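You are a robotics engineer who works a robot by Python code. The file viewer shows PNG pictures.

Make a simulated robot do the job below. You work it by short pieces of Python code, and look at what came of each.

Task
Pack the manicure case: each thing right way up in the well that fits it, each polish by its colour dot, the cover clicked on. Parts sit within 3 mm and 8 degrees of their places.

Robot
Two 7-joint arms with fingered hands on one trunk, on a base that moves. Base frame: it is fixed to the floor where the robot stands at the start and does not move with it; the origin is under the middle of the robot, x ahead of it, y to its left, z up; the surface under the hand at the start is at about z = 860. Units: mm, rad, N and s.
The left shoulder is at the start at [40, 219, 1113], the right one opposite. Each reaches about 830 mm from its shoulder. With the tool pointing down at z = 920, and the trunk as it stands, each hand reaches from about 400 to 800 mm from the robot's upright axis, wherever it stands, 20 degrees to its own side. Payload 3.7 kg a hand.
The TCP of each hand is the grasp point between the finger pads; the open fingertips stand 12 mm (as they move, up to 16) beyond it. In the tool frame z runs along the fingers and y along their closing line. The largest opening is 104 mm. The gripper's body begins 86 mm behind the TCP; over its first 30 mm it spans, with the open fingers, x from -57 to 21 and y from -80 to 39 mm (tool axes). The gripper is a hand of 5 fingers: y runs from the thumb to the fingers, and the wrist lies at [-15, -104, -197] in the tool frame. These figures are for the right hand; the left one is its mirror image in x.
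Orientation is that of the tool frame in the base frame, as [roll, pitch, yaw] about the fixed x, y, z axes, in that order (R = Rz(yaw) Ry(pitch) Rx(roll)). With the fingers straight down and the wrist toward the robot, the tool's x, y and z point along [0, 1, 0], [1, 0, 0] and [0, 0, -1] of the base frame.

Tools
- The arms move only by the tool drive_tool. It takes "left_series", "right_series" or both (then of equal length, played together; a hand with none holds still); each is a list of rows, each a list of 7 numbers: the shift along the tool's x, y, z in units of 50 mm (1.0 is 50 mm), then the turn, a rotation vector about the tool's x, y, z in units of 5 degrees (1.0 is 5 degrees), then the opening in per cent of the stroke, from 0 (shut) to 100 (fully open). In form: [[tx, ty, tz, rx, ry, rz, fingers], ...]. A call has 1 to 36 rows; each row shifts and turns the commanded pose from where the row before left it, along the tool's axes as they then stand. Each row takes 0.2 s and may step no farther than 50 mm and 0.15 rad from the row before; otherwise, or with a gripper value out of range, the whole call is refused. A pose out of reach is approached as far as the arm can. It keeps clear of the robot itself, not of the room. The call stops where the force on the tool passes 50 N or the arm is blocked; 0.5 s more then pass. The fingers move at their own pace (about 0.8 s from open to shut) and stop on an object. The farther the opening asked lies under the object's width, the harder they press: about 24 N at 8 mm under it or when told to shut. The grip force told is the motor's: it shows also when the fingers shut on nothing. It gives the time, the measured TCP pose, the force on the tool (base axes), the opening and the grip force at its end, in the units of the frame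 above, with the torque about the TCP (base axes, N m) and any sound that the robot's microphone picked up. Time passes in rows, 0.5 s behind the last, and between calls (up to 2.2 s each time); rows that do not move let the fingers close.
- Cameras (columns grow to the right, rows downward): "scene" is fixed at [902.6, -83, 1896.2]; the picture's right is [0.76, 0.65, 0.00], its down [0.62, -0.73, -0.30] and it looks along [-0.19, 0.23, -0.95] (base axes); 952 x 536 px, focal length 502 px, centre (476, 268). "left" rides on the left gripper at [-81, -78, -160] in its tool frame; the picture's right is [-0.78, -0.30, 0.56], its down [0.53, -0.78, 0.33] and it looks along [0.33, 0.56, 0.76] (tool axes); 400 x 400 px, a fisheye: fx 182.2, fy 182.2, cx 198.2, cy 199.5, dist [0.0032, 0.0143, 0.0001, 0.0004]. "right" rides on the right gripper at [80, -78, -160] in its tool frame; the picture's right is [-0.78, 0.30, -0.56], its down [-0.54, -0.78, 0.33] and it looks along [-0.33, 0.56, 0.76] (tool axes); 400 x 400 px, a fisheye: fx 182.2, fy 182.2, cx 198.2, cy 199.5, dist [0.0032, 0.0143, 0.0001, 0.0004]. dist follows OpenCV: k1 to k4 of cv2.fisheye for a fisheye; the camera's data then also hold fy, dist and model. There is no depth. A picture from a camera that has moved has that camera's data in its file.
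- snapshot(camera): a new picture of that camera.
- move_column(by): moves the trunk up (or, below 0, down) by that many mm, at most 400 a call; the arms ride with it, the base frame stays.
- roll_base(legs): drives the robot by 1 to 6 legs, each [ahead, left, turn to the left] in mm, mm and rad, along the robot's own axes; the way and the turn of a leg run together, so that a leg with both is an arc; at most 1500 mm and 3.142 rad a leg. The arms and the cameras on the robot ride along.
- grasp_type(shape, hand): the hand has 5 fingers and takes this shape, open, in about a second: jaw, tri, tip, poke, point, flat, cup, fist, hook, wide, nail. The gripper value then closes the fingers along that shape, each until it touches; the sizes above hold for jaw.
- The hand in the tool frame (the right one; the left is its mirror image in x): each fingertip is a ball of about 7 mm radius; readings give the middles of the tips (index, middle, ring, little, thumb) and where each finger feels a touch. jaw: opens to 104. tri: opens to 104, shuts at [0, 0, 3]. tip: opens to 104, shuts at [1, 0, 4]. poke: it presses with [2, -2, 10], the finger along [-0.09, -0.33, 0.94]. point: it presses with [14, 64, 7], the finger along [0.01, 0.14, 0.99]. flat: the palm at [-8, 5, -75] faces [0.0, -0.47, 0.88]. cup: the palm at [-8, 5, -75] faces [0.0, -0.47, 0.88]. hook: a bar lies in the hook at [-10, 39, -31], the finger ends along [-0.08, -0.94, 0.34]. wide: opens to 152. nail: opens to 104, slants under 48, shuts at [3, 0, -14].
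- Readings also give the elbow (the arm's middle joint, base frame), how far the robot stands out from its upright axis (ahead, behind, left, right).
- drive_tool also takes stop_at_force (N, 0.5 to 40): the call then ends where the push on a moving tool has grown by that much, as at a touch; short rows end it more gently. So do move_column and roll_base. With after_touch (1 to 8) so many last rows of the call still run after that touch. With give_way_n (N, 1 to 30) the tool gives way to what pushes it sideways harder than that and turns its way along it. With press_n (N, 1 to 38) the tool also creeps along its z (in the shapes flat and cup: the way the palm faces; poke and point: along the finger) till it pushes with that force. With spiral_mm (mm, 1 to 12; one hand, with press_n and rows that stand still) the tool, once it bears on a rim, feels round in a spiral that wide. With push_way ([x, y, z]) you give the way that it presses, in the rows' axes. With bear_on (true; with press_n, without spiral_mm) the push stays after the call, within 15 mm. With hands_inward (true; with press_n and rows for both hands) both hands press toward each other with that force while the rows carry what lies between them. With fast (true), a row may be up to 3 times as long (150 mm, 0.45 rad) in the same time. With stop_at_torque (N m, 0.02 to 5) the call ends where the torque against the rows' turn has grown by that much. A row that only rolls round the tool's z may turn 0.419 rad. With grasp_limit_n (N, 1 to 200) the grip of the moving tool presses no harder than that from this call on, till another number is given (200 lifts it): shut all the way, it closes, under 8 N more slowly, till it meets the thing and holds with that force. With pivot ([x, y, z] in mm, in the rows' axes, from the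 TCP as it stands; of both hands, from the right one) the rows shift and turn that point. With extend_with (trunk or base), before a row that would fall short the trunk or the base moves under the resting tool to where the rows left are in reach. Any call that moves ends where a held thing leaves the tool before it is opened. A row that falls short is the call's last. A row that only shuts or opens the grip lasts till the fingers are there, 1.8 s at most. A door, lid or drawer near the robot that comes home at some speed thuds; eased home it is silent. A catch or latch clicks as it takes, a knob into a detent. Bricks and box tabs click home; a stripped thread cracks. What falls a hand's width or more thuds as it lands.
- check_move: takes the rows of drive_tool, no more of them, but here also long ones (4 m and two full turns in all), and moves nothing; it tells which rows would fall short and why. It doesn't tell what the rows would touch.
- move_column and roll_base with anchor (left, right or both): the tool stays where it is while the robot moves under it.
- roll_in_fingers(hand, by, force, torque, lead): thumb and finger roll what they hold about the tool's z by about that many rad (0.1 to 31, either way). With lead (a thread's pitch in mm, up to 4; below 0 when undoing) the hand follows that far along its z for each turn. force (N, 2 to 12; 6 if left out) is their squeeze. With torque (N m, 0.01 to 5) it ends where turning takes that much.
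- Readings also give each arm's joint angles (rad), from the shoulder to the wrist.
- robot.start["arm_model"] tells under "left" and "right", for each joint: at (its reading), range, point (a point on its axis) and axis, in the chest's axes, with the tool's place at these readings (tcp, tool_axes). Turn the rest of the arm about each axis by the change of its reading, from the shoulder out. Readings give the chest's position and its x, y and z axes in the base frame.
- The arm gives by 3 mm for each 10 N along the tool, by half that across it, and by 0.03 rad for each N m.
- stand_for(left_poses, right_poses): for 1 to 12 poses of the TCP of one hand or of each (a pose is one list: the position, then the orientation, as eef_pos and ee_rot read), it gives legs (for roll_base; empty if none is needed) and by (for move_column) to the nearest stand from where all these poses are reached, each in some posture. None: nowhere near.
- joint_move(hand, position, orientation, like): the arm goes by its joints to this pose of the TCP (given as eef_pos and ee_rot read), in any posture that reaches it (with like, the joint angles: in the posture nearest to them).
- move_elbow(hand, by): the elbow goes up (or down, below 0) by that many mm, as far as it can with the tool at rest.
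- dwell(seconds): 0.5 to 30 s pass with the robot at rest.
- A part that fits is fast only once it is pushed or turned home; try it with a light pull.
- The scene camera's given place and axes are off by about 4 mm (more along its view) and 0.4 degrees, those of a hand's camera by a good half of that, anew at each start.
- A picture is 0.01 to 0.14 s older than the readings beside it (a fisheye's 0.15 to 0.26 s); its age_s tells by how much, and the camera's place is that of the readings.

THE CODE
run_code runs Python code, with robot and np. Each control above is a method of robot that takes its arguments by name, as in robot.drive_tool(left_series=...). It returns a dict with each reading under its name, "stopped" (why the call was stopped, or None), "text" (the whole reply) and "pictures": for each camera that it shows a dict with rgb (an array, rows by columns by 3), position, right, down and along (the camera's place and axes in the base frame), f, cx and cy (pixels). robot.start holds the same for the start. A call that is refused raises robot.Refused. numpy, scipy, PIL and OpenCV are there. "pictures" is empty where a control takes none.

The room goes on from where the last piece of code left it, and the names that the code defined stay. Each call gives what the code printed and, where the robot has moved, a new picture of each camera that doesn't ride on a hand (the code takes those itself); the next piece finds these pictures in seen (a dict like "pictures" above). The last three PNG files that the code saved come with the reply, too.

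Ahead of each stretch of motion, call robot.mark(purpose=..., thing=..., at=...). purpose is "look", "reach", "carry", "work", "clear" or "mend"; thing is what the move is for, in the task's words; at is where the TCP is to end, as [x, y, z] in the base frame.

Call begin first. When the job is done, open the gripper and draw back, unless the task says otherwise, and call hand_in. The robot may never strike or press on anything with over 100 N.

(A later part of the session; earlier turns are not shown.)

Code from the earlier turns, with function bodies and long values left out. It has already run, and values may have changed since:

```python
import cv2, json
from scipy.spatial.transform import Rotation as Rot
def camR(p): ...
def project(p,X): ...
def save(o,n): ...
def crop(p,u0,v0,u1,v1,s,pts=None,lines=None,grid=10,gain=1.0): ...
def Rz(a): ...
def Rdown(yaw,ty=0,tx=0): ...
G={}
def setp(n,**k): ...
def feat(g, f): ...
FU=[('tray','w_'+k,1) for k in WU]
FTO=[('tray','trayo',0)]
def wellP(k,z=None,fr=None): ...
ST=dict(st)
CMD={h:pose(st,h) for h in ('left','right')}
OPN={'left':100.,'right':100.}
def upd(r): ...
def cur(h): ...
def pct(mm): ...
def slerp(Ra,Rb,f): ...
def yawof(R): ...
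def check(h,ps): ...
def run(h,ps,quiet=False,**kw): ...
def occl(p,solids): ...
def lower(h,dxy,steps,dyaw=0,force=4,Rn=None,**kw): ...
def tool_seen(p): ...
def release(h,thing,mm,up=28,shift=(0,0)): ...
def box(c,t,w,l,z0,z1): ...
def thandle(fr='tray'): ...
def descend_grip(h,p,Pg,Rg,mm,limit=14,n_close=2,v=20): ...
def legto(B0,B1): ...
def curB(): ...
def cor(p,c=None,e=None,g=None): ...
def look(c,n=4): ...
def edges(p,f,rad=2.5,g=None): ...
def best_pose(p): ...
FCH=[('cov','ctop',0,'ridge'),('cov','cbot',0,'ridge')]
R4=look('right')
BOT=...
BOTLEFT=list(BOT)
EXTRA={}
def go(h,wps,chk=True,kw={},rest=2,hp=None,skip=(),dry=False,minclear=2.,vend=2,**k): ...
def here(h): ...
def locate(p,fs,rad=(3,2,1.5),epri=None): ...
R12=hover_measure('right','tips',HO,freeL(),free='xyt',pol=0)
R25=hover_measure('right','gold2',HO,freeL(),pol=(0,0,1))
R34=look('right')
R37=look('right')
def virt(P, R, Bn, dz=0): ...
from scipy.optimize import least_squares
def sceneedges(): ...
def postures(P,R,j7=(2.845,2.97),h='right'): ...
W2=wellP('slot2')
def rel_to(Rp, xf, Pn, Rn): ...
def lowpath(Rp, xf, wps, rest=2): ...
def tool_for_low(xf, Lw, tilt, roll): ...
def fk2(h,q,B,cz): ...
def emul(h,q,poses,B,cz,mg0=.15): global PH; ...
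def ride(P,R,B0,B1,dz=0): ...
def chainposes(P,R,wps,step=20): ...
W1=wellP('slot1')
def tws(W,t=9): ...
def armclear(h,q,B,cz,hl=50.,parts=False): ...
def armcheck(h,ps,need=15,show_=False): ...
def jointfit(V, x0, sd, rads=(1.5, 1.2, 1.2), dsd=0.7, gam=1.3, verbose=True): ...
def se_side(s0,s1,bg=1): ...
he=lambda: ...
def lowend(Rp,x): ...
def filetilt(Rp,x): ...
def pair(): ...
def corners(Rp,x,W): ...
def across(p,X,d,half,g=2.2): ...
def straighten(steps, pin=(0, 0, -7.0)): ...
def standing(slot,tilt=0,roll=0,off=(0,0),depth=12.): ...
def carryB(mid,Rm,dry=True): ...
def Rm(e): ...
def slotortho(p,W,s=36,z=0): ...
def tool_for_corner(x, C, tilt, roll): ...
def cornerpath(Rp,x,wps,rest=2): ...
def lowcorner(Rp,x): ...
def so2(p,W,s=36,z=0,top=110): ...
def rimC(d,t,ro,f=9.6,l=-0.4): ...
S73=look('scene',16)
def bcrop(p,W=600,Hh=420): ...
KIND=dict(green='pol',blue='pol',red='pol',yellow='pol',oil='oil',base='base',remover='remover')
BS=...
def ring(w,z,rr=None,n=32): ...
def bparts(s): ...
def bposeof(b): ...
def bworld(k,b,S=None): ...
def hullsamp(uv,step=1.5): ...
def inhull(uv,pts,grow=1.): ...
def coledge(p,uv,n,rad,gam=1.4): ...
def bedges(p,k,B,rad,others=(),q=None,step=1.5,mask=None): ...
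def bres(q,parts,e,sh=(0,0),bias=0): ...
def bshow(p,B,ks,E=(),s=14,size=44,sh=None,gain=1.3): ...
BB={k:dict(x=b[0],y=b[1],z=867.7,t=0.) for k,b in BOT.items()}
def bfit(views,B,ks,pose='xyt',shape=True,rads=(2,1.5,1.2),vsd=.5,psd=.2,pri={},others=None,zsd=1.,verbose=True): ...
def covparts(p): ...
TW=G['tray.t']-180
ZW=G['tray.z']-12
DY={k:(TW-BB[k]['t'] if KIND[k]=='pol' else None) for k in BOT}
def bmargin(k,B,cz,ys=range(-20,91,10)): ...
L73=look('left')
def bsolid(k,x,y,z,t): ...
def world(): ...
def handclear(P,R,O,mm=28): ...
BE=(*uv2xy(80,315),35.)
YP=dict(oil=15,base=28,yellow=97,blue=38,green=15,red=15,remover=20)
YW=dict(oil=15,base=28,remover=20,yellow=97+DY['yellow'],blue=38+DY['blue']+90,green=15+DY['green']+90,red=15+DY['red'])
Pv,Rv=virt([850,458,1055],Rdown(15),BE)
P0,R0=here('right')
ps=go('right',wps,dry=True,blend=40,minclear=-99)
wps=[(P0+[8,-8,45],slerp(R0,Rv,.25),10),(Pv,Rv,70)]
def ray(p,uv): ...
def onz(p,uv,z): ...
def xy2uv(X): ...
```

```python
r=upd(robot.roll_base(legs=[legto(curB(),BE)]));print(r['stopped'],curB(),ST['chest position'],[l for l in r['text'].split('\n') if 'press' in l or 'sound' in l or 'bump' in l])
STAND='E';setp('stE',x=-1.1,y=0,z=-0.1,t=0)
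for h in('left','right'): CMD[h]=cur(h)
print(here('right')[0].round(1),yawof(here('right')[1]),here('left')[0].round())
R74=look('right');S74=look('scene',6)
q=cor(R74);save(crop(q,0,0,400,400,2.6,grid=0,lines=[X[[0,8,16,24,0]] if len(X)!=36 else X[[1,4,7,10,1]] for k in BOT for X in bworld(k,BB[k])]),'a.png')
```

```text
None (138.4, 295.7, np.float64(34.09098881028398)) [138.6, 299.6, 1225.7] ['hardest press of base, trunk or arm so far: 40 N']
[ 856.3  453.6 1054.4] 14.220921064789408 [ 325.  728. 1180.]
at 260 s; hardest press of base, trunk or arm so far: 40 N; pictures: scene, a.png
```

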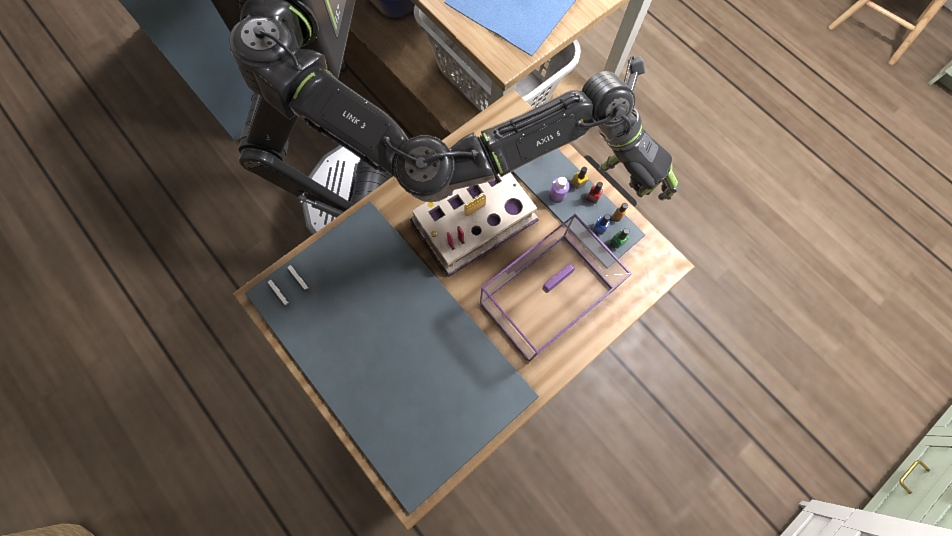

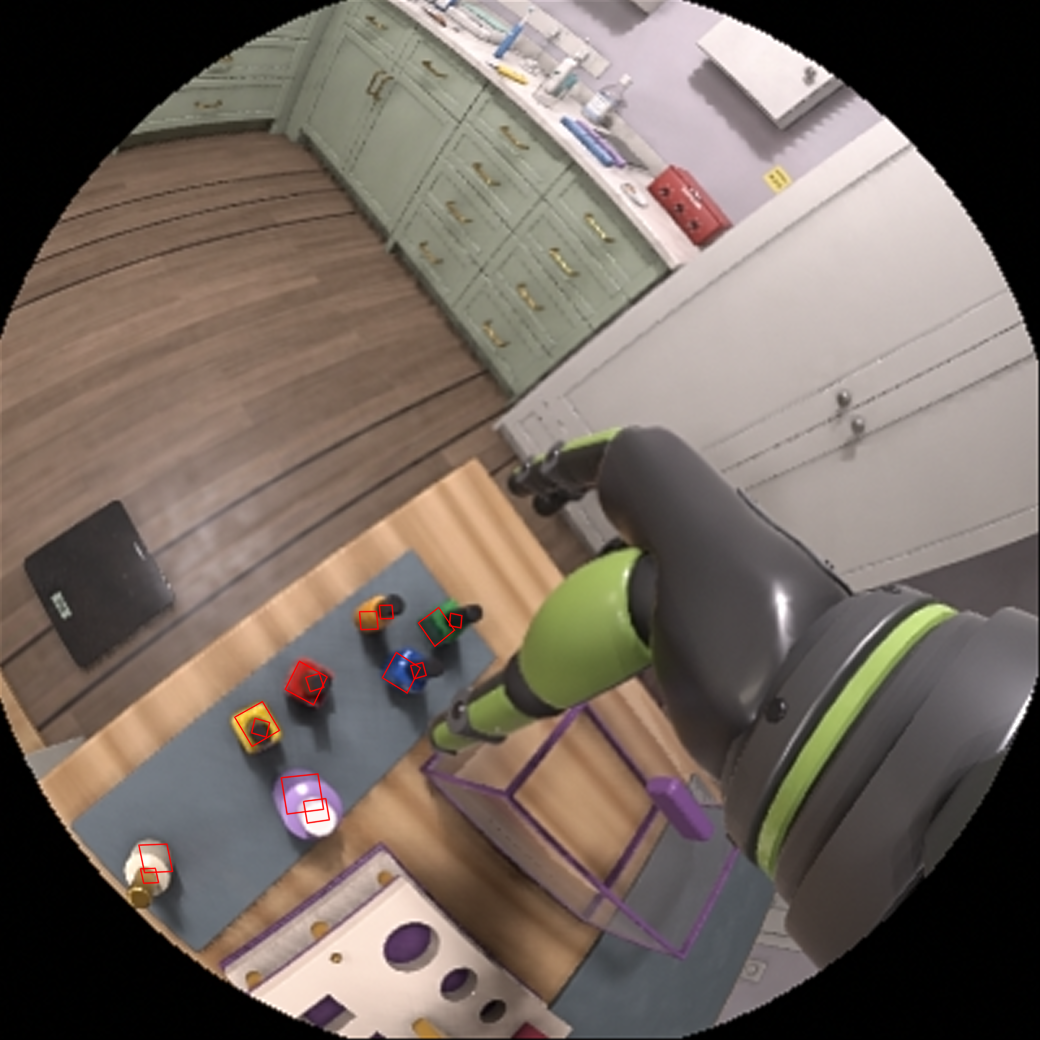

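```python
R74=look('right',8)
def blocate(p,ks,fs=None,rads=(3,2,1.4),sd=None):
    # camera pose error from bottles that stand on the mat (and tray features)
    sd=np.array([3,3,3,2,2,2.]) if sd is None else sd;e=p.get('e',np.zeros(6)).copy()
    for rad in rads:
        q=cor(p,e=e);E=[(k,d) for k in ks for d in bedges(p,k,{n:BB[n] for n in BOTLEFT},rad,q=q)];W={k:bworld(k,BB[k]) for k in ks};p['e']=e;F=[edges(p,f,rad) for f in fs or []];F=[(feat(G,d['f'])[0][d['idx']],d) for d in F if len(d['idx'])]
        def rs(e):
            q=cor(p,e=e);return np.concatenate([bres(q,W[k],d)/d['sig']/1.5 for k,d in E]+[np.sum((project(q,X)-d['uv'])*d['n'],1)/d['sig'] for X,d in F]+[e/sd])
        e=least_squares(rs,e,loss='soft_l1').x
    p['e']=e;return e
occl(R74,[thandle()])
e=blocate(R74,BOTLEFT,FU+FTO);P,R=tool_seen(R74);print(e.round(1),P.round(1),here('right')[0].round(1),np.degrees(Rot.from_matrix(R@here('right')[1].T).as_rotvec()).round(2))
POL=['yellow','red','blue','green']
B2={k:dict(v) for k,v in BB.items()};E74,vs=bfit([R74],B2,POL,shape=False,zsd=.01,vsd=.01,psd=.01)
EB,vsB=bfit([R74,S73,R12,R37,R34,R25,R4],BB,POL,others=covparts,zsd=.7)
save(np.hstack(bshow(R74,BB,POL,EB[0],s=13,size=34,sh=vsB[0])),'a.png')
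```

```text
[-3.1  0.6  1.5  1.1  0.   3. ] [ 858.1  450.4 1053.3] [ 856.3  453.6 1054.4] [-0.12  0.07 -0.07]
yellow x=754.4(0.2) y=476.0(0.3) t=-22.2(1.7) z=869.9
red x=801.3(0.3) y=468.0(0.3) t=10.8(3.0) z=869.9
blue x=856.7(0.5) y=417.9(0.4) t=16.1(4.1) z=869.9
green x=904.5(0.3) y=418.0(0.2) t=-13.0(3.4) z=869.9
bias [-0.1  0. ] view shifts [[0.0, 0.0]] pts 152 median 0.38
yellow x=754.6(0.3) y=476.5(0.4) t=-20.2(1.0) z=870.4
red x=800.9(0.4) y=468.6(0.4) t=12.7(0.9) z=870.4
blue x=855.7(0.4) y=418.3(0.4) t=10.2(1.0) z=870.4
green x=904.6(0.5) y=418.2(0.4) t=-12.7(1.3) z=870.4
pol w=24.3(0.2) hb=30.1(0.4) c=3.3(0.8) wt=17.9(1.9) dc=13.3(0.1) H=65.5(0.3) rr=2.5(0.3)
bias [0.1  0.07] view shifts [[0.1, 0.1], [-0.1, 0.1], [-0.0, -0.2], [-0.4, -0.3], [0.2, 0.1], [-0.1, -0.1], [-0.2, 0.3]] pts 1126 median 0.38
at 260 s; hardest press of base, trunk or arm so far: 40 N; pictures: a.png
```

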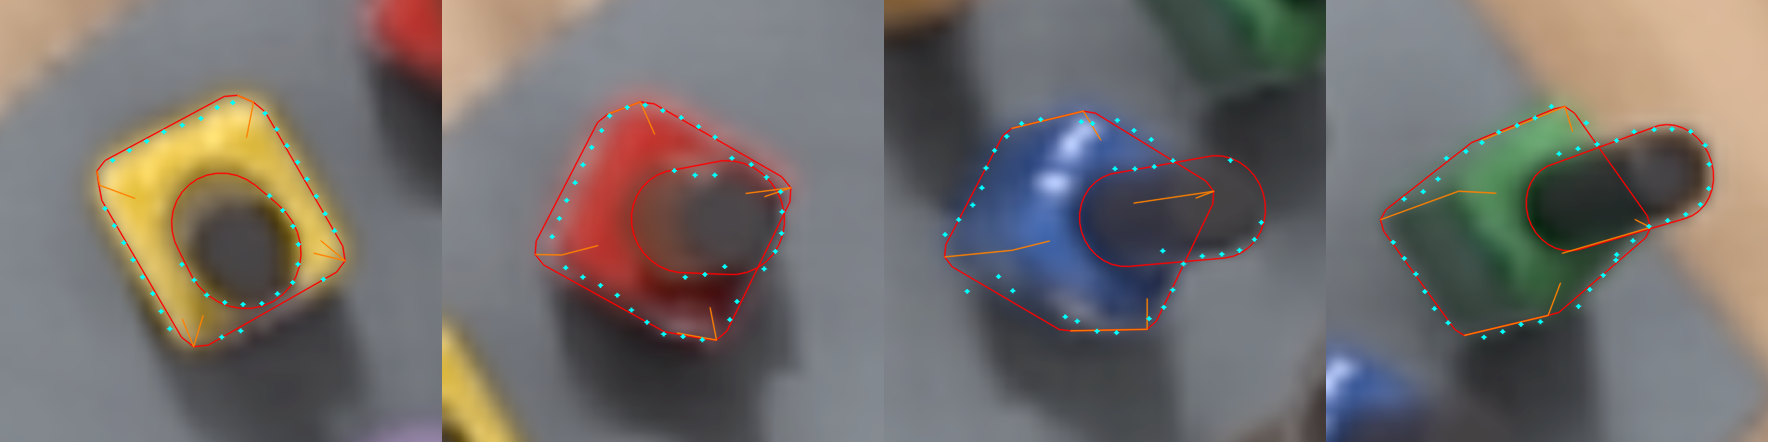

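```python
setp('stE',x=0.3,y=-2.5,z=-0.6,t=0)
for k in BOT: b=BB[k];BOT[k]=(b['x'],b['y'],b['z']+BS[KIND[k]]['H'],BOT[k][3])
DY={k:(TW-BB[k]['t'] if KIND[k]=='pol' else None) for k in BOT}
YW=dict(oil=15,base=28,remover=20,yellow=97+DY['yellow'],blue=38+DY['blue']+90,green=15+DY['green']+90,red=15+DY['red'])
NAME=dict(oil='cuticle oil bottle',base='base coat bottle',remover='remover bottle',**{k:k+' polish' for k in POL})
def gopen(k): return BS[KIND[k]]['dc']+16
def gripP(k,b=None):
    b=b or BB[k];return np.array([b['x'],b['y'],b['z']+BS[KIND[k]]['H']-(5 if k in('remover','oil') else 6)])-Rdown(YP[k])@[0,1.5,0]
def goA(wps,**kw):
    ps=go('right',wps,dry=True,**{a:b for a,b in kw.items() if a!='kw'});armcheck('right',ps,need=30);return run('right',ps,**kw.get('kw',{}))
def measure_pick(k,extra=()):
    p=look('right');near=[n for n in BOTLEFT if np.hypot(BB[n]['x']-BB[k]['x'],BB[n]['y']-BB[k]['y'])<130];blocate(p,near,extra or None)
    B2={n:dict(BB[n]) for n in BOTLEFT};E,_=bfit([p],B2,[k],pose='xy',shape=False,zsd=.01,vsd=.01,psd=.01,verbose=False)
    P,R=tool_seen(p);print('e',p['e'].round(1),'tool',P.round(1),'read',here('right')[0].round(1),'bottle moved',np.round([B2[k]['x']-BB[k]['x'],B2[k]['y']-BB[k]['y']],1),'to go',(gripP(k,B2[k])-P).round(1))
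    save(bshow(p,B2,[k],E[0],s=11,size=80)[0],'a.png');return p,B2[k]
k='oil';Pg=gripP(k)
r=goA([(Pg+[0,0,28],Rdown(YP[k]),pct(gopen(k)))],v=30,acc=9)
R75,b75=measure_pick(k)
print(ST['right_fingertips'])
```

```text
rows 9 clearance [('oilcap', (17.5, 6)), ('bluecap', (31.0, 6)), ('greencap', (33.8, 6)), ('oilbody', (36.5, 8)), ('redcap', (37.3, 6)), ('greenbody', (49.4, 8))]
arm clearance (elbow, forearm, wrist) [136. 135. 150.] end [ 1.3   0.49 -1.25  0.95  0.8  -1.13  0.86] elbow [ 601.  185. 1156.] jump 0.05
right t=262.3 P [868.2 463.4 958. ] yaw 14.8 err [ 0.7 -2.   0.2] [ 0.07  0.17 -0.21] F [0.3, 0.2, 0.1] open 30.6 grip 0.0 | stopped: None
    left_mean force: [0.35, 0.12, 0.09]
    right_mean force: [0.03, -0.13, 0.0]
    right joints allow a turn about the tool's z of: [0.698, -1.047]
    hardest press of base, trunk or arm so far: 40 N
    stops so far: 1
e [-3.7  5.   8.8 -1.6 -0.9 -0.5] tool [867.4 461.7 957.1] read [868.5 460.9 957.4] bottle moved [-0.2  0.3] to go [  0.2   1.5 -27.9]
[[7.3, 21.1, 3.4], [-9.6, 20.9, 3.8], [-25.0, -6.7, -55.1], [-36.6, -8.0, -61.8], [-0.2, -21.5, 3.6]]
at 262 s; hardest press of base, trunk or arm so far: 40 N; pictures: scene, a.png
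```

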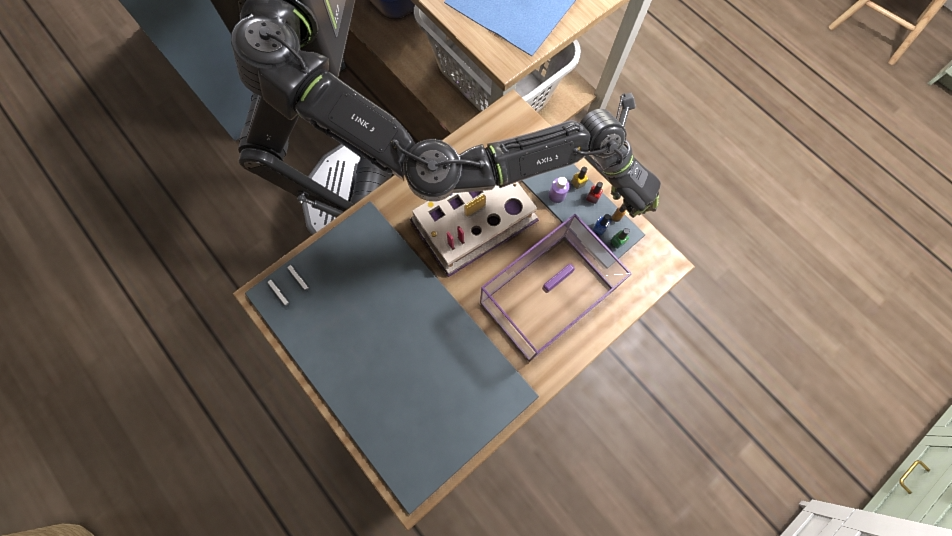

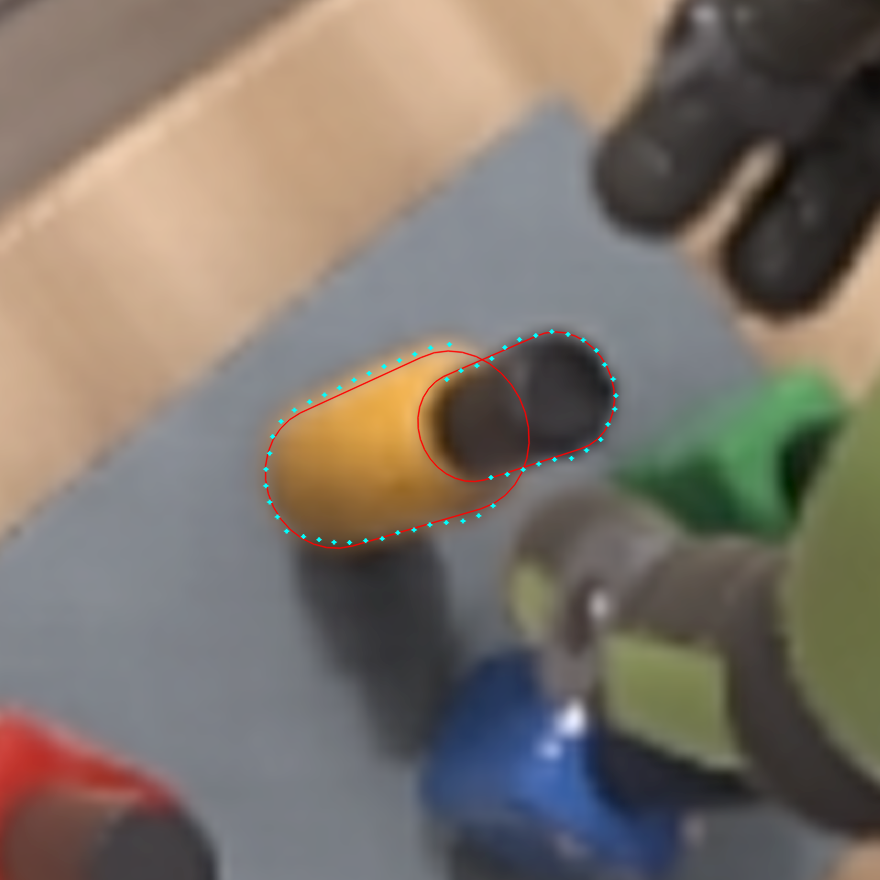

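```python
def gripP(k,b=None):
    b=b or BB[k];return np.array([b['x'],b['y'],b['z']+BS[KIND[k]]['H']-(5 if k in('remover','oil') else 6)])-Rdown(YP[k])@[-.8,1.1,0]
def grip(k,p,b,limit=10):
    Ps,Rs=tool_seen(p);Pb=best_pose(p)[0];Pg=gripP(k,b);Pg[:2]+=Pb[:2]-Ps[:2]
    return descend_grip('right',p,Pg,Rdown(YP[k]),0,limit=limit,n_close=2)
def held_of(p,b): P,R=tool_seen(p);X,Rb=bposeof(b);return R.T@(X-P),R.T@Rb
def b_of(P,R,HO):
    X=P+R@HO[0];a,b,t=Rot.from_matrix(R@HO[1]).as_euler('XYZ',degrees=True);return dict(x=X[0],y=X[1],z=X[2],a=a,b=b,t=t)
def after_grip(k,b):
    p=look('right');near=[n for n in BOTLEFT if n!=k and np.hypot(BB[n]['x']-BB[k]['x'],BB[n]['y']-BB[k]['y'])<130]
    if near: blocate(p,near,sd=np.array([2,2,2,1.2,1.2,1.2]))
    B2={n:dict(BB[n]) for n in BOTLEFT};B2[k]=dict(b,a=0.,b=0.);E,_=bfit([p],B2,[k],pose='xyabt',shape=False,zsd=.01,vsd=.01,psd=.01,pri=dict(x=1.5,y=1.5,a=1.5,b=1.5,t=3),verbose=True)
    HO=held_of(p,B2[k]);top=HO[0]+HO[1]@[0,0,BS[KIND[k]]['H']];print('tool',tool_seen(p)[0].round(1),'read',here('right')[0].round(1),'in hand: bottom',HO[0].round(1),'top',top.round(1),'touch',ST.get('right_touch'))
    save(bshow(p,B2,[k],E[0],s=11,size=80)[0],'a.png');return p,HO
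r=grip(k,R75,b75)
R76,HO=after_grip(k,b75)
```

```text
right t=265.0 P [868.3 464.7 929.8] yaw 15.9 err [-0.3 -1.1 -0.2] [-0.06  0.06  0.42] F [-1.0, -0.6, -1.2] open 7.6 grip 7.7 | stopped: None
    left_mean force: [-0.11, 0.04, 0.07]
    right_mean force: [0.08, -0.03, 0.35]
    right_touch: [[5.1, 4.1, 4.0], [-4.8, 4.8, 3.8], -, -, [0.4, -7.4, 1.7]]
    right joints allow a turn about the tool's z of: [0.698, -0.873]
    hardest press of base, trunk or arm so far: 40 N
    stops so far: 1
   tips [[7.5, 7.9, 3.6], [-7.9, 8.2, 4.0], [-25.5, -6.7, -58.4], [-35.9, -7.8, -63.8], [0.2, -12.9, 2.0]]
oil x=866.8(0.4) y=464.8(0.3) a=-0.3(0.9) b=-0.1(1.4) z=869.9
bias [-0.28  0.  ] view shifts [[-0.0, 0.0]] pts 29 median 0.2
tool [867.9 464.  929.4] read [868.6 462.2 929.2] in hand: bottom [ 1.1 -0.5 59.4] top [ 1.4 -0.8 -4.8] touch [[5.1, 4.1, 4.0], [-4.8, 4.8, 3.8], None, None, [0.4, -7.4, 1.7]]
at 265 s; hardest press of base, trunk or arm so far: 40 N; pictures: scene, a.png
```

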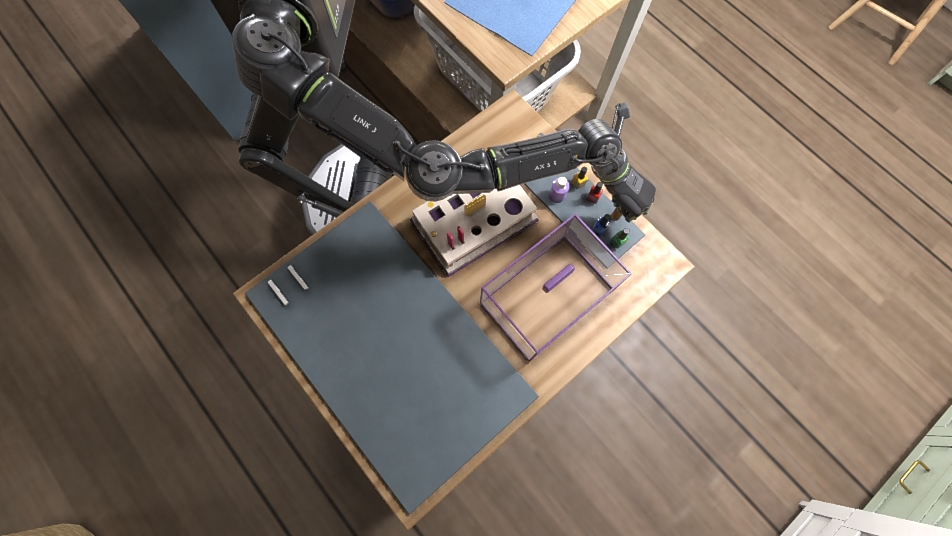

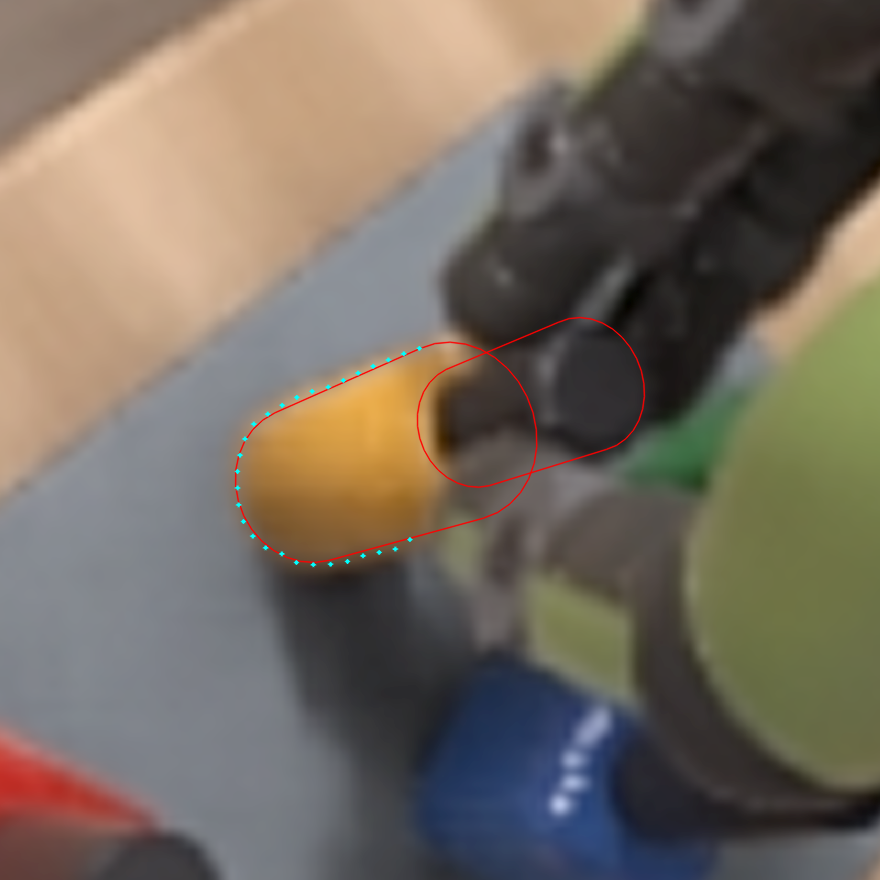

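```python
def gripP(k,b=None):
    b=b or BB[k];return np.array([b['x'],b['y'],b['z']+BS[KIND[k]]['H']-(5 if k in('remover','oil') else 6)])-Rdown(YP[k])@[-.3,0,0]
def bheld(k,HO): X=bparts(BS[KIND[k]])[0];return HO[0]+X[::2 if len(X)>40 else 1]@HO[1].T
def tool_at(k,HO,h):
    # tool pose that has the bottle upright with its bottom h over the rim of its well
    R=Rdown(YW[k]);Rb=R@HO[1];t=np.degrees(np.arctan2(Rb[1,0],Rb[0,0]))
    if KIND[k]=='pol': t=TW+90*np.round((t-TW)/90)
    R=Rz(np.radians(t))@HO[1].T;return wellP(k)+[0,0,h]-R@HO[0],R
BPLACED={}
def tsolids(): return [thandle()]+[X for n,b in BPLACED.items() for X in bworld(n,b)]+[box(np.r_[W[:2],986],TW,5,18,924,986) for W in(W1,W2)]
def measure_put(k,HO,tilt=1.5):
    p=look('right');P,R=tool_seen(p);occl(p,tsolids()+bworld(k,b_of(P,R,HO)));p['e']=locate(p,FU+FTO+FCH)['e'];P,R=tool_seen(p);b=b_of(P,R,HO);B2={k:dict(b)}
    E,_=bfit([p],B2,[k],pose='xyabt',shape=False,zsd=.01,vsd=.01,psd=.01,pri=dict(x=1.5,y=1.5,a=tilt,b=tilt,t=2.),verbose=True);c=B2[k];W=wellP(k);HN=held_of(p,c)
    dt=(TW-c['t']+45)%90-45 if KIND[k]=='pol' else 0
    print('e',p['e'].round(1),'tool',P.round(1),'read',here('right')[0].round(1),'| grip model: bottom',np.round([b['x'],b['y']],1),'t %.1f'%b['t'],'| in hand now',HN[0].round(1),'top',(HN[0]+HN[1]@[0,0,BS[KIND[k]]['H']]).round(1))
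    print('to go',(W[:2]-[c['x'],c['y']]).round(2),'turn %.1f'%dt,'above rim %.1f'%(c['z']-W[2]),'touch',ST.get('right_touch'))
    q=cor(p);im=bshow(p,B2,[k],E[0],s=11,size=90)[0];U=np.vstack([project(q,X) for X in bworld(k,c)]);o=(U.min(0)+U.max(0))/2-45
    for f in FU:
        for u in project(q,feat(G,f)[0]): cv2.circle(im,tuple(((u-o)*11-.5).round().astype(int)),2,(0,255,0),-1)
    save(im,'a.png');return p,c,HN
def carry(k,HO,via,h=6):
    BOTLEFT.remove(k) if k in BOTLEFT else None
    P,R=here('right');Pw,Rw=tool_at(k,HO,h);robot.mark(purpose='carry',thing=NAME[k],at=(Pw-[0,0,h+12]).tolist());zb=HO[0][2]
    pts=[np.r_[P[:2],via[0][2]+zb-4]]+[np.r_[v[:2],v[2]+zb] for v in via]+[np.r_[Pw[:2],max(via[-1][2]+zb-10,Pw[2]+16)],Pw];d=np.r_[0,np.cumsum([np.linalg.norm((pts[i+1]-pts[i])[:2]) for i in range(len(pts)-1)])];y0=yawof(R);D=Rz(np.radians(YW[k]-YP[k]))
    return [(x,slerp(R,Rw,f),0) for x,f in zip(pts,d/d[-1])]
wps=carry(k,HO,[(735,400,962)])
r=goA(wps,hp=bheld(k,HO),blend=[25,60,14],v=36,acc=9)
R77,c77,HN=measure_put(k,HO)
```

```text
rows 18 clearance [('held-tray', (6.0, 17)), ('held-bluebody', (21.0, 2)), ('fileAP', (21.5, 15)), ('held-removercap', (21.7, 7)), ('bluecap', (25.4, 0)), ('held-fileAP', (25.8, 14))]
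arm clearance (elbow, forearm, wrist) [121. 116. 130.] end [ 1.02  1.5  -1.16  2.31  0.85 -1.25  1.27] elbow [ 503. -103. 1212.] jump 0.21
right t=269.5 P [664.9 226.6 988.8] yaw 14.7 err [-1.4  2.8 -1.5] [-0.2  -0.1  -0.26] F [-1.1, -0.3, -0.4] open 6.0 grip 9.8 | stopped: None
    left_mean force: [-0.01, 0.1, -0.05]
    right_mean force: [-0.1, -0.08, -0.01]
    right_touch: [[6.4, 3.9, 3.9], [-6.4, 4.9, 4.3], -, -, [-0.2, -6.9, 3.1]]
    right joints allow a turn about the tool's z of: [1.745, -4.014]
    hardest press of base, trunk or arm so far: 40 N
    stops so far: 1
oil x=662.7(0.3) y=225.6(0.3) a=-1.1(0.9) b=0.0(1.4) z=930.7
bias [0.29 0.  ] view shifts [[0.0, 0.0]] pts 24 median 0.23
e [ 0.3  1.6  3.3 -1.3 -1.5 -3.6] tool [664.  224.7 990.1] read [665.2 224.1 988.2] | grip model: bottom [663.  225.7] t -1.2 | in hand now [ 1.  -0.9 59.4] top [ 2.3 -0.8 -4.8]
to go [ 2.79 -3.06] turn 0.0 above rim 6.4 touch [[6.4, 3.9, 3.9], [-6.4, 4.9, 4.3], None, None, [-0.2, -6.9, 3.1]]
at 269 s; hardest press of base, trunk or arm so far: 40 N; pictures: scene, a.png
```

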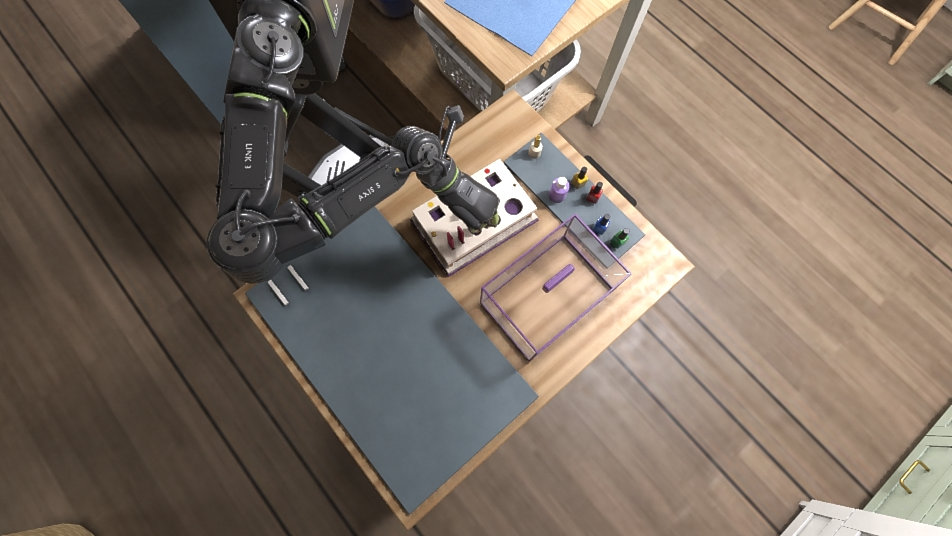

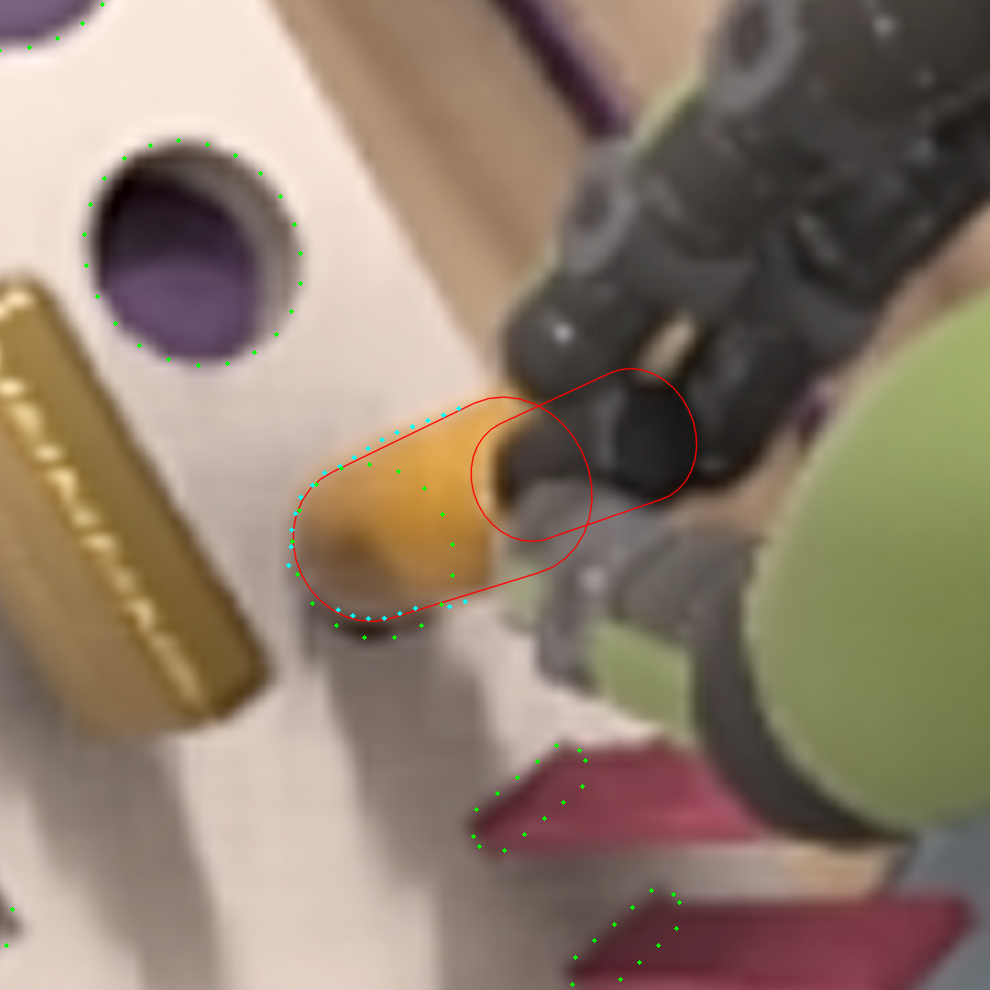

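```python
print(ST['right_fingertips'])
W=wellP(k);d=W[:2]-[c77['x'],c77['y']]
r=lower('right',d,[1.2,1.3,0.],force=3,grasp_limit_n=8)
print(ST['right_fingertips'])
R78,c78,HN=measure_put(k,HN)
```

```text
[[8.9, 6.9, 3.1], [-9.0, 7.7, 4.4], [-24.7, -3.7, -66.3], [-36.7, -5.4, -70.3], [-0.3, -12.1, 2.8]]
right t=270.5 P [668.9 223.1 987.7] yaw 14.8 err [ 1.2 -0.4  1.4] [ 0.3  -0.23  0.06] F [-0.9, -0.6, 0.0] open 6.1 grip 8.3 | stopped: None
    left_mean force: [0.0, 0.24, 0.01]
    right_mean force: [-0.14, 0.17, -0.22]
    right_touch: [[4.7, 3.9, 4.2], [-5.1, 5.6, 5.7], -, -, [-0.3, -6.8, 3.3]]
    right joints allow a turn about the tool's z of: [1.745, -4.014]
    hardest press of base, trunk or arm so far: 40 N
    stops so far: 1
[[8.1, 8.5, 3.9], [-9.0, 7.7, 4.4], [-24.7, -3.7, -66.3], [-36.7, -5.4, -70.3], [-0.3, -12.1, 2.8]]
oil x=666.1(0.4) y=224.1(0.4) a=-0.4(0.9) b=-0.5(1.4) z=928.4
bias [0.14 0.  ] view shifts [[-0.0, 0.0]] pts 26 median 0.32
e [-0.9  0.6  3.5 -1.4 -0.8 -1.3] tool [667.9 222.5 987.8] read [669.2 220.6 987.1] | grip model: bottom [666.8 223.6] t -1.2 | in hand now [ 1.7 -1.4 59.5] top [ 2.6 -1.6 -4.8]
to go [-0.69 -1.62] turn 0.0 above rim 4.1 touch [[4.7, 3.9, 4.2], [-5.1, 5.6, 5.7], None, None, [-0.3, -6.8, 3.3]]
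at 271 s; hardest press of base, trunk or arm so far: 40 N; pictures: scene, a.png
```

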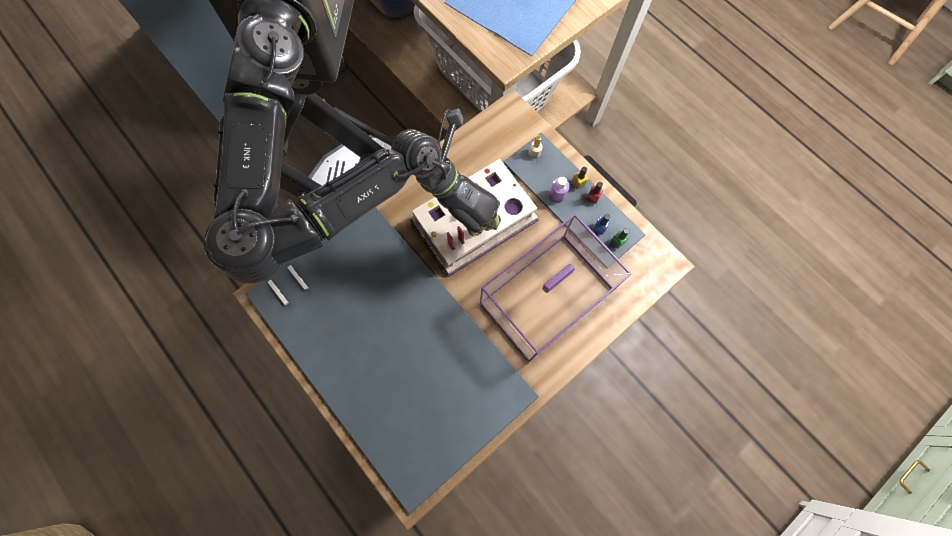

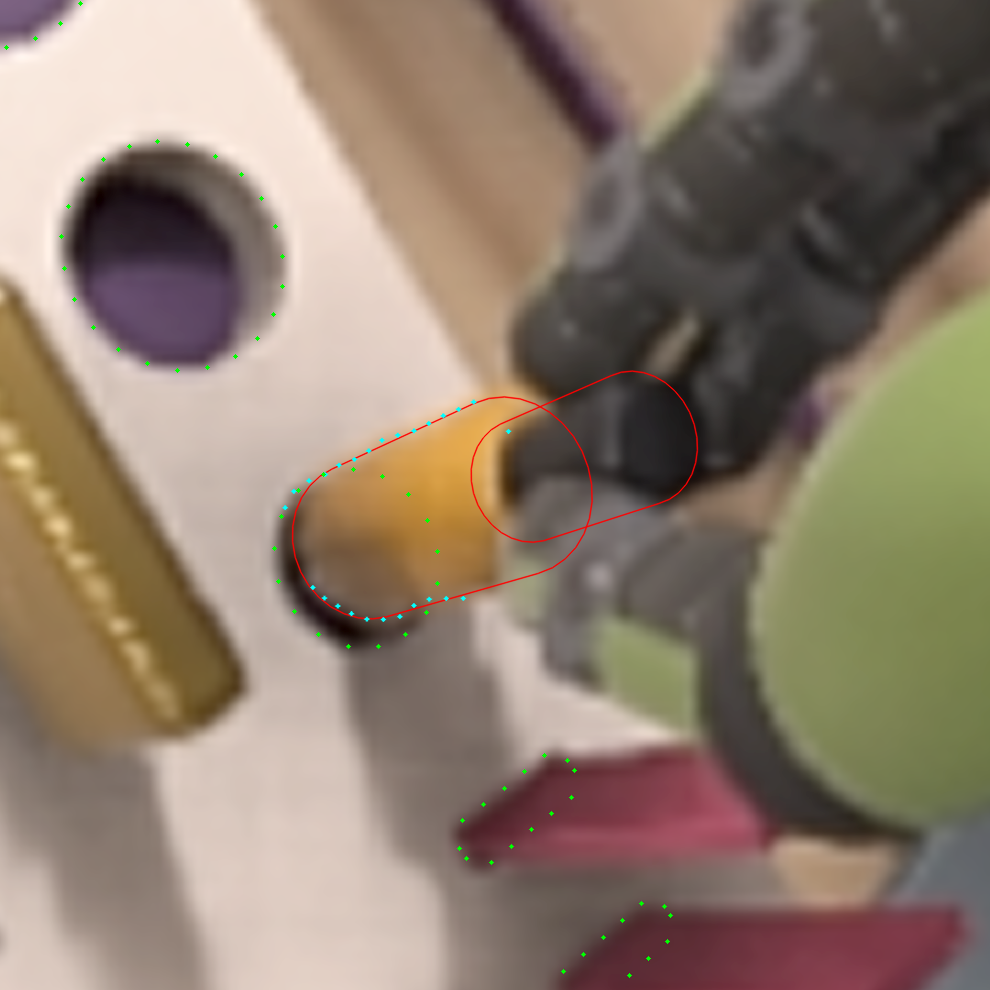

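```python
z0=cur('right')[0][2]
r=lower('right',[-0.9,-1.6],[0.5,1.2,2,2.5,3,3,2.5,1.5,1.0],force=2.5)
print('went down %.1f'%(z0-cur('right')[0][2]))
R79,c79,HN2=measure_put(k,HN)
```

```text
right t=273.0 P [667.3 222.3 971.8] yaw 14.8 err [-0.7  0.8  1.3] [0. 0. 0.] F [-0.4, -0.2, 1.4] open 6.5 grip 7.6 | stopped: stopped in row 10 (right hand): the force on the tool changed by as much as was asked; the commanded pose now lies on the row's line, as far along as the tool got
    right_touch: [[5.0, 4.0, 3.9], [-4.2, 5.6, 3.8], -, -, [-0.4, -7.0, 3.2]]
    right joints allow a turn about the tool's z of: [1.745, -4.014]
    hardest press of base, trunk or arm so far: 40 N
    stops so far: 1
    stopped in row 10 (right hand): the force on the tool changed by as much as was asked; the commanded pose now lies on the row's line, as far along as the tool got
went down 15.9
oil x=666.7(0.9) y=222.6(0.7) a=0.2(1.0) b=-0.6(1.4) z=912.9
bias [0.04 0.  ] view shifts [[0.0, -0.0]] pts 18 median 0.68
e [-0.   0.1  1.5 -0.9 -1.2 -2.9] tool [666.8 221.4 972.3] read [667.6 219.8 971.2] | grip model: bottom [665.1 223. ] t -1.2 | in hand now [ 0.9  0.1 59.4] top [ 1.2 -0.6 -4.8]
to go [-1.25 -0.11] turn 0.0 above rim -11.4 touch [[5.0, 4.0, 3.9], [-4.2, 5.6, 3.8], None, None, [-0.4, -7.0, 3.2]]
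at 273 s; hardest press of base, trunk or arm so far: 40 N; pictures: scene, a.png
```

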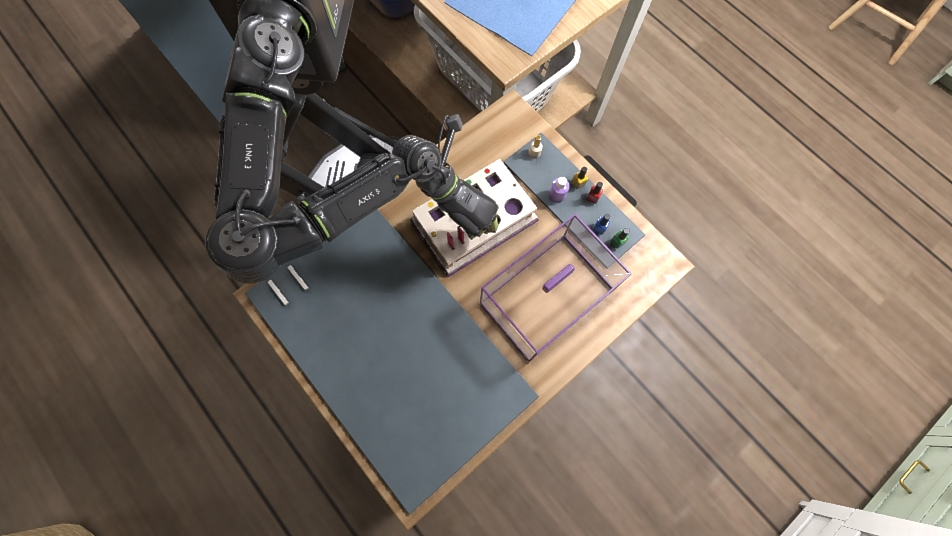

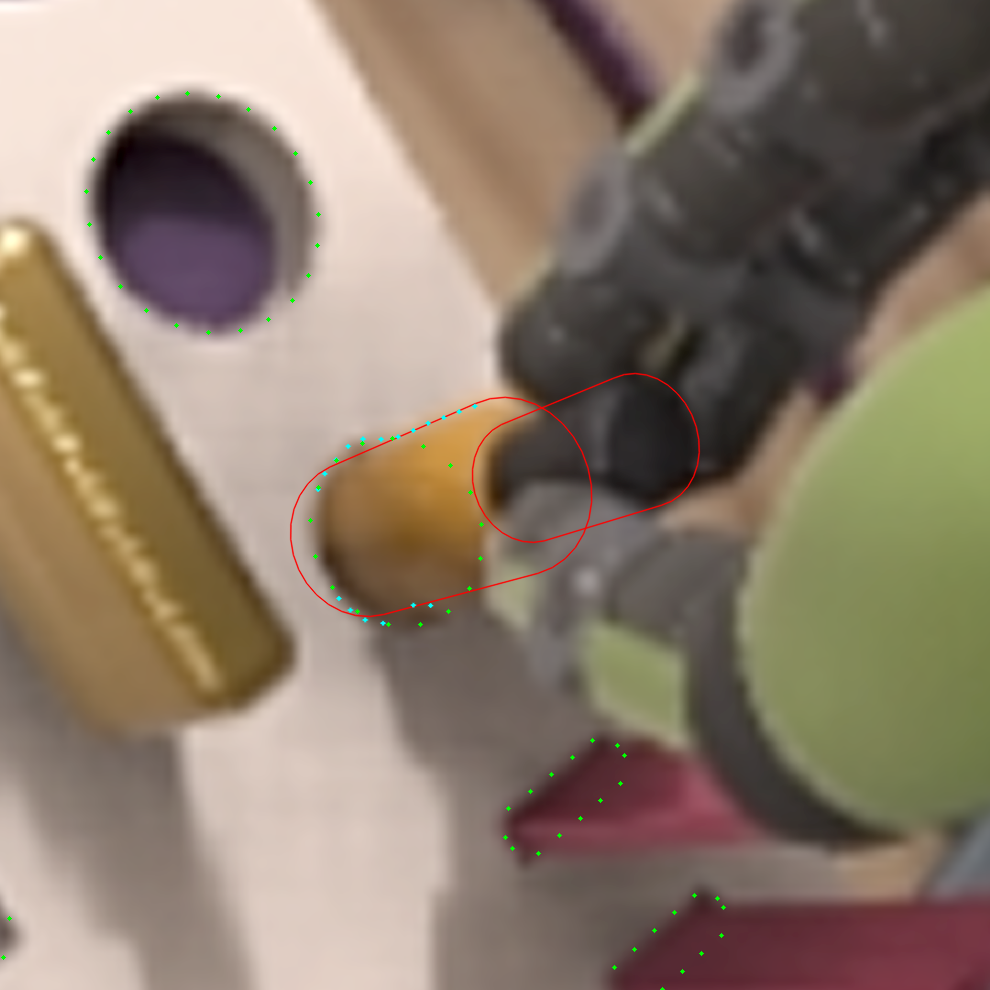

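```python
def letgo(k,up=34):
    r=release('right',NAME[k],BS[KIND[k]]['dc']+10,up=up);W=wellP(k);BPLACED[k]=dict(x=W[0],y=W[1],z=ZW,t=TW);EXTRA.update(bsolid(k,W[0],W[1],ZW,TW));return r
def reach(k,via=(),z=1018,**kw):
    P,R=here('right');Pg=gripP(k);Rg=Rdown(YP[k]);robot.mark(purpose='reach',thing=NAME[k],at=Pg.tolist());o=pct(gopen(k))
    pts=[np.r_[v,z] for v in via]+[np.r_[Pg[:2],z-14],Pg+[0,0,28]];a=[P]+pts;d=np.cumsum([np.linalg.norm((a[i+1]-a[i])[:2]) for i in range(len(pts))])
    return goA([(x,slerp(R,Rg,f),o) for x,f in zip(pts,d/d[-1])],blend=[60]*len(via)+[35],v=40,acc=11,**kw)
letgo('oil',up=40)
k='base'
r=reach(k)
R80,b80=measure_pick(k,FU+FTO)
S80=look('scene',6);save(crop(cor(S80),410,150,550,280,7,gain=1.2,lines=standing('slot1')+standing('slot2')),'b.png')
```

```text
right t=275.1 P [ 667.9  222.6 1013.3] yaw 14.9 err [0.6 0.3 1.5] [0.   0.   0.11] F [0.6, -0.1, -0.2] open 23.4 grip 0.0 | stopped: None
    right joints allow a turn about the tool's z of: [1.745, -4.014]
    hardest press of base, trunk or arm so far: 40 N
    stops so far: 1
rows 13 clearance [('basecap', (17.2, 10)), ('oilcap', (27.4, 0)), ('fileAP', (28.5, 0)), ('thandle', (35.3, 3)), ('basebody', (44.2, 12)), ('fileBP', (48.6, 0))]
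arm clearance (elbow, forearm, wrist) [118. 122. 190.] end [ 1.16  0.66 -1.31  1.93  0.65 -1.51  1.3 ] elbow [ 596.  125. 1128.] jump 0.13
right t=278.0 P [629.9 475.5 957.1] yaw 28.2 err [-1.5 -0.1 -0.9] [-0.19 -0.14  0.2 ] F [0.6, 0.0, 0.8] open 28.2 grip 0.0 | stopped: None
    left_mean force: [0.0, -0.51, 0.07]
    right_mean force: [-0.06, -0.14, -0.28]
    right joints allow a turn about the tool's z of: [1.92, -3.84]
    hardest press of base, trunk or arm so far: 40 N
    stops so far: 1
e [-0.8  4.7 -1.  -1.1 -0.6 -0.2] tool [630.3 473.9 956.1] read [630.2 473.  956.5] bottle moved [-0.  0.] to go [  1.4  -0.8 -26.6]
at 278 s; hardest press of base, trunk or arm so far: 40 N; pictures: scene, a.png, b.png
```

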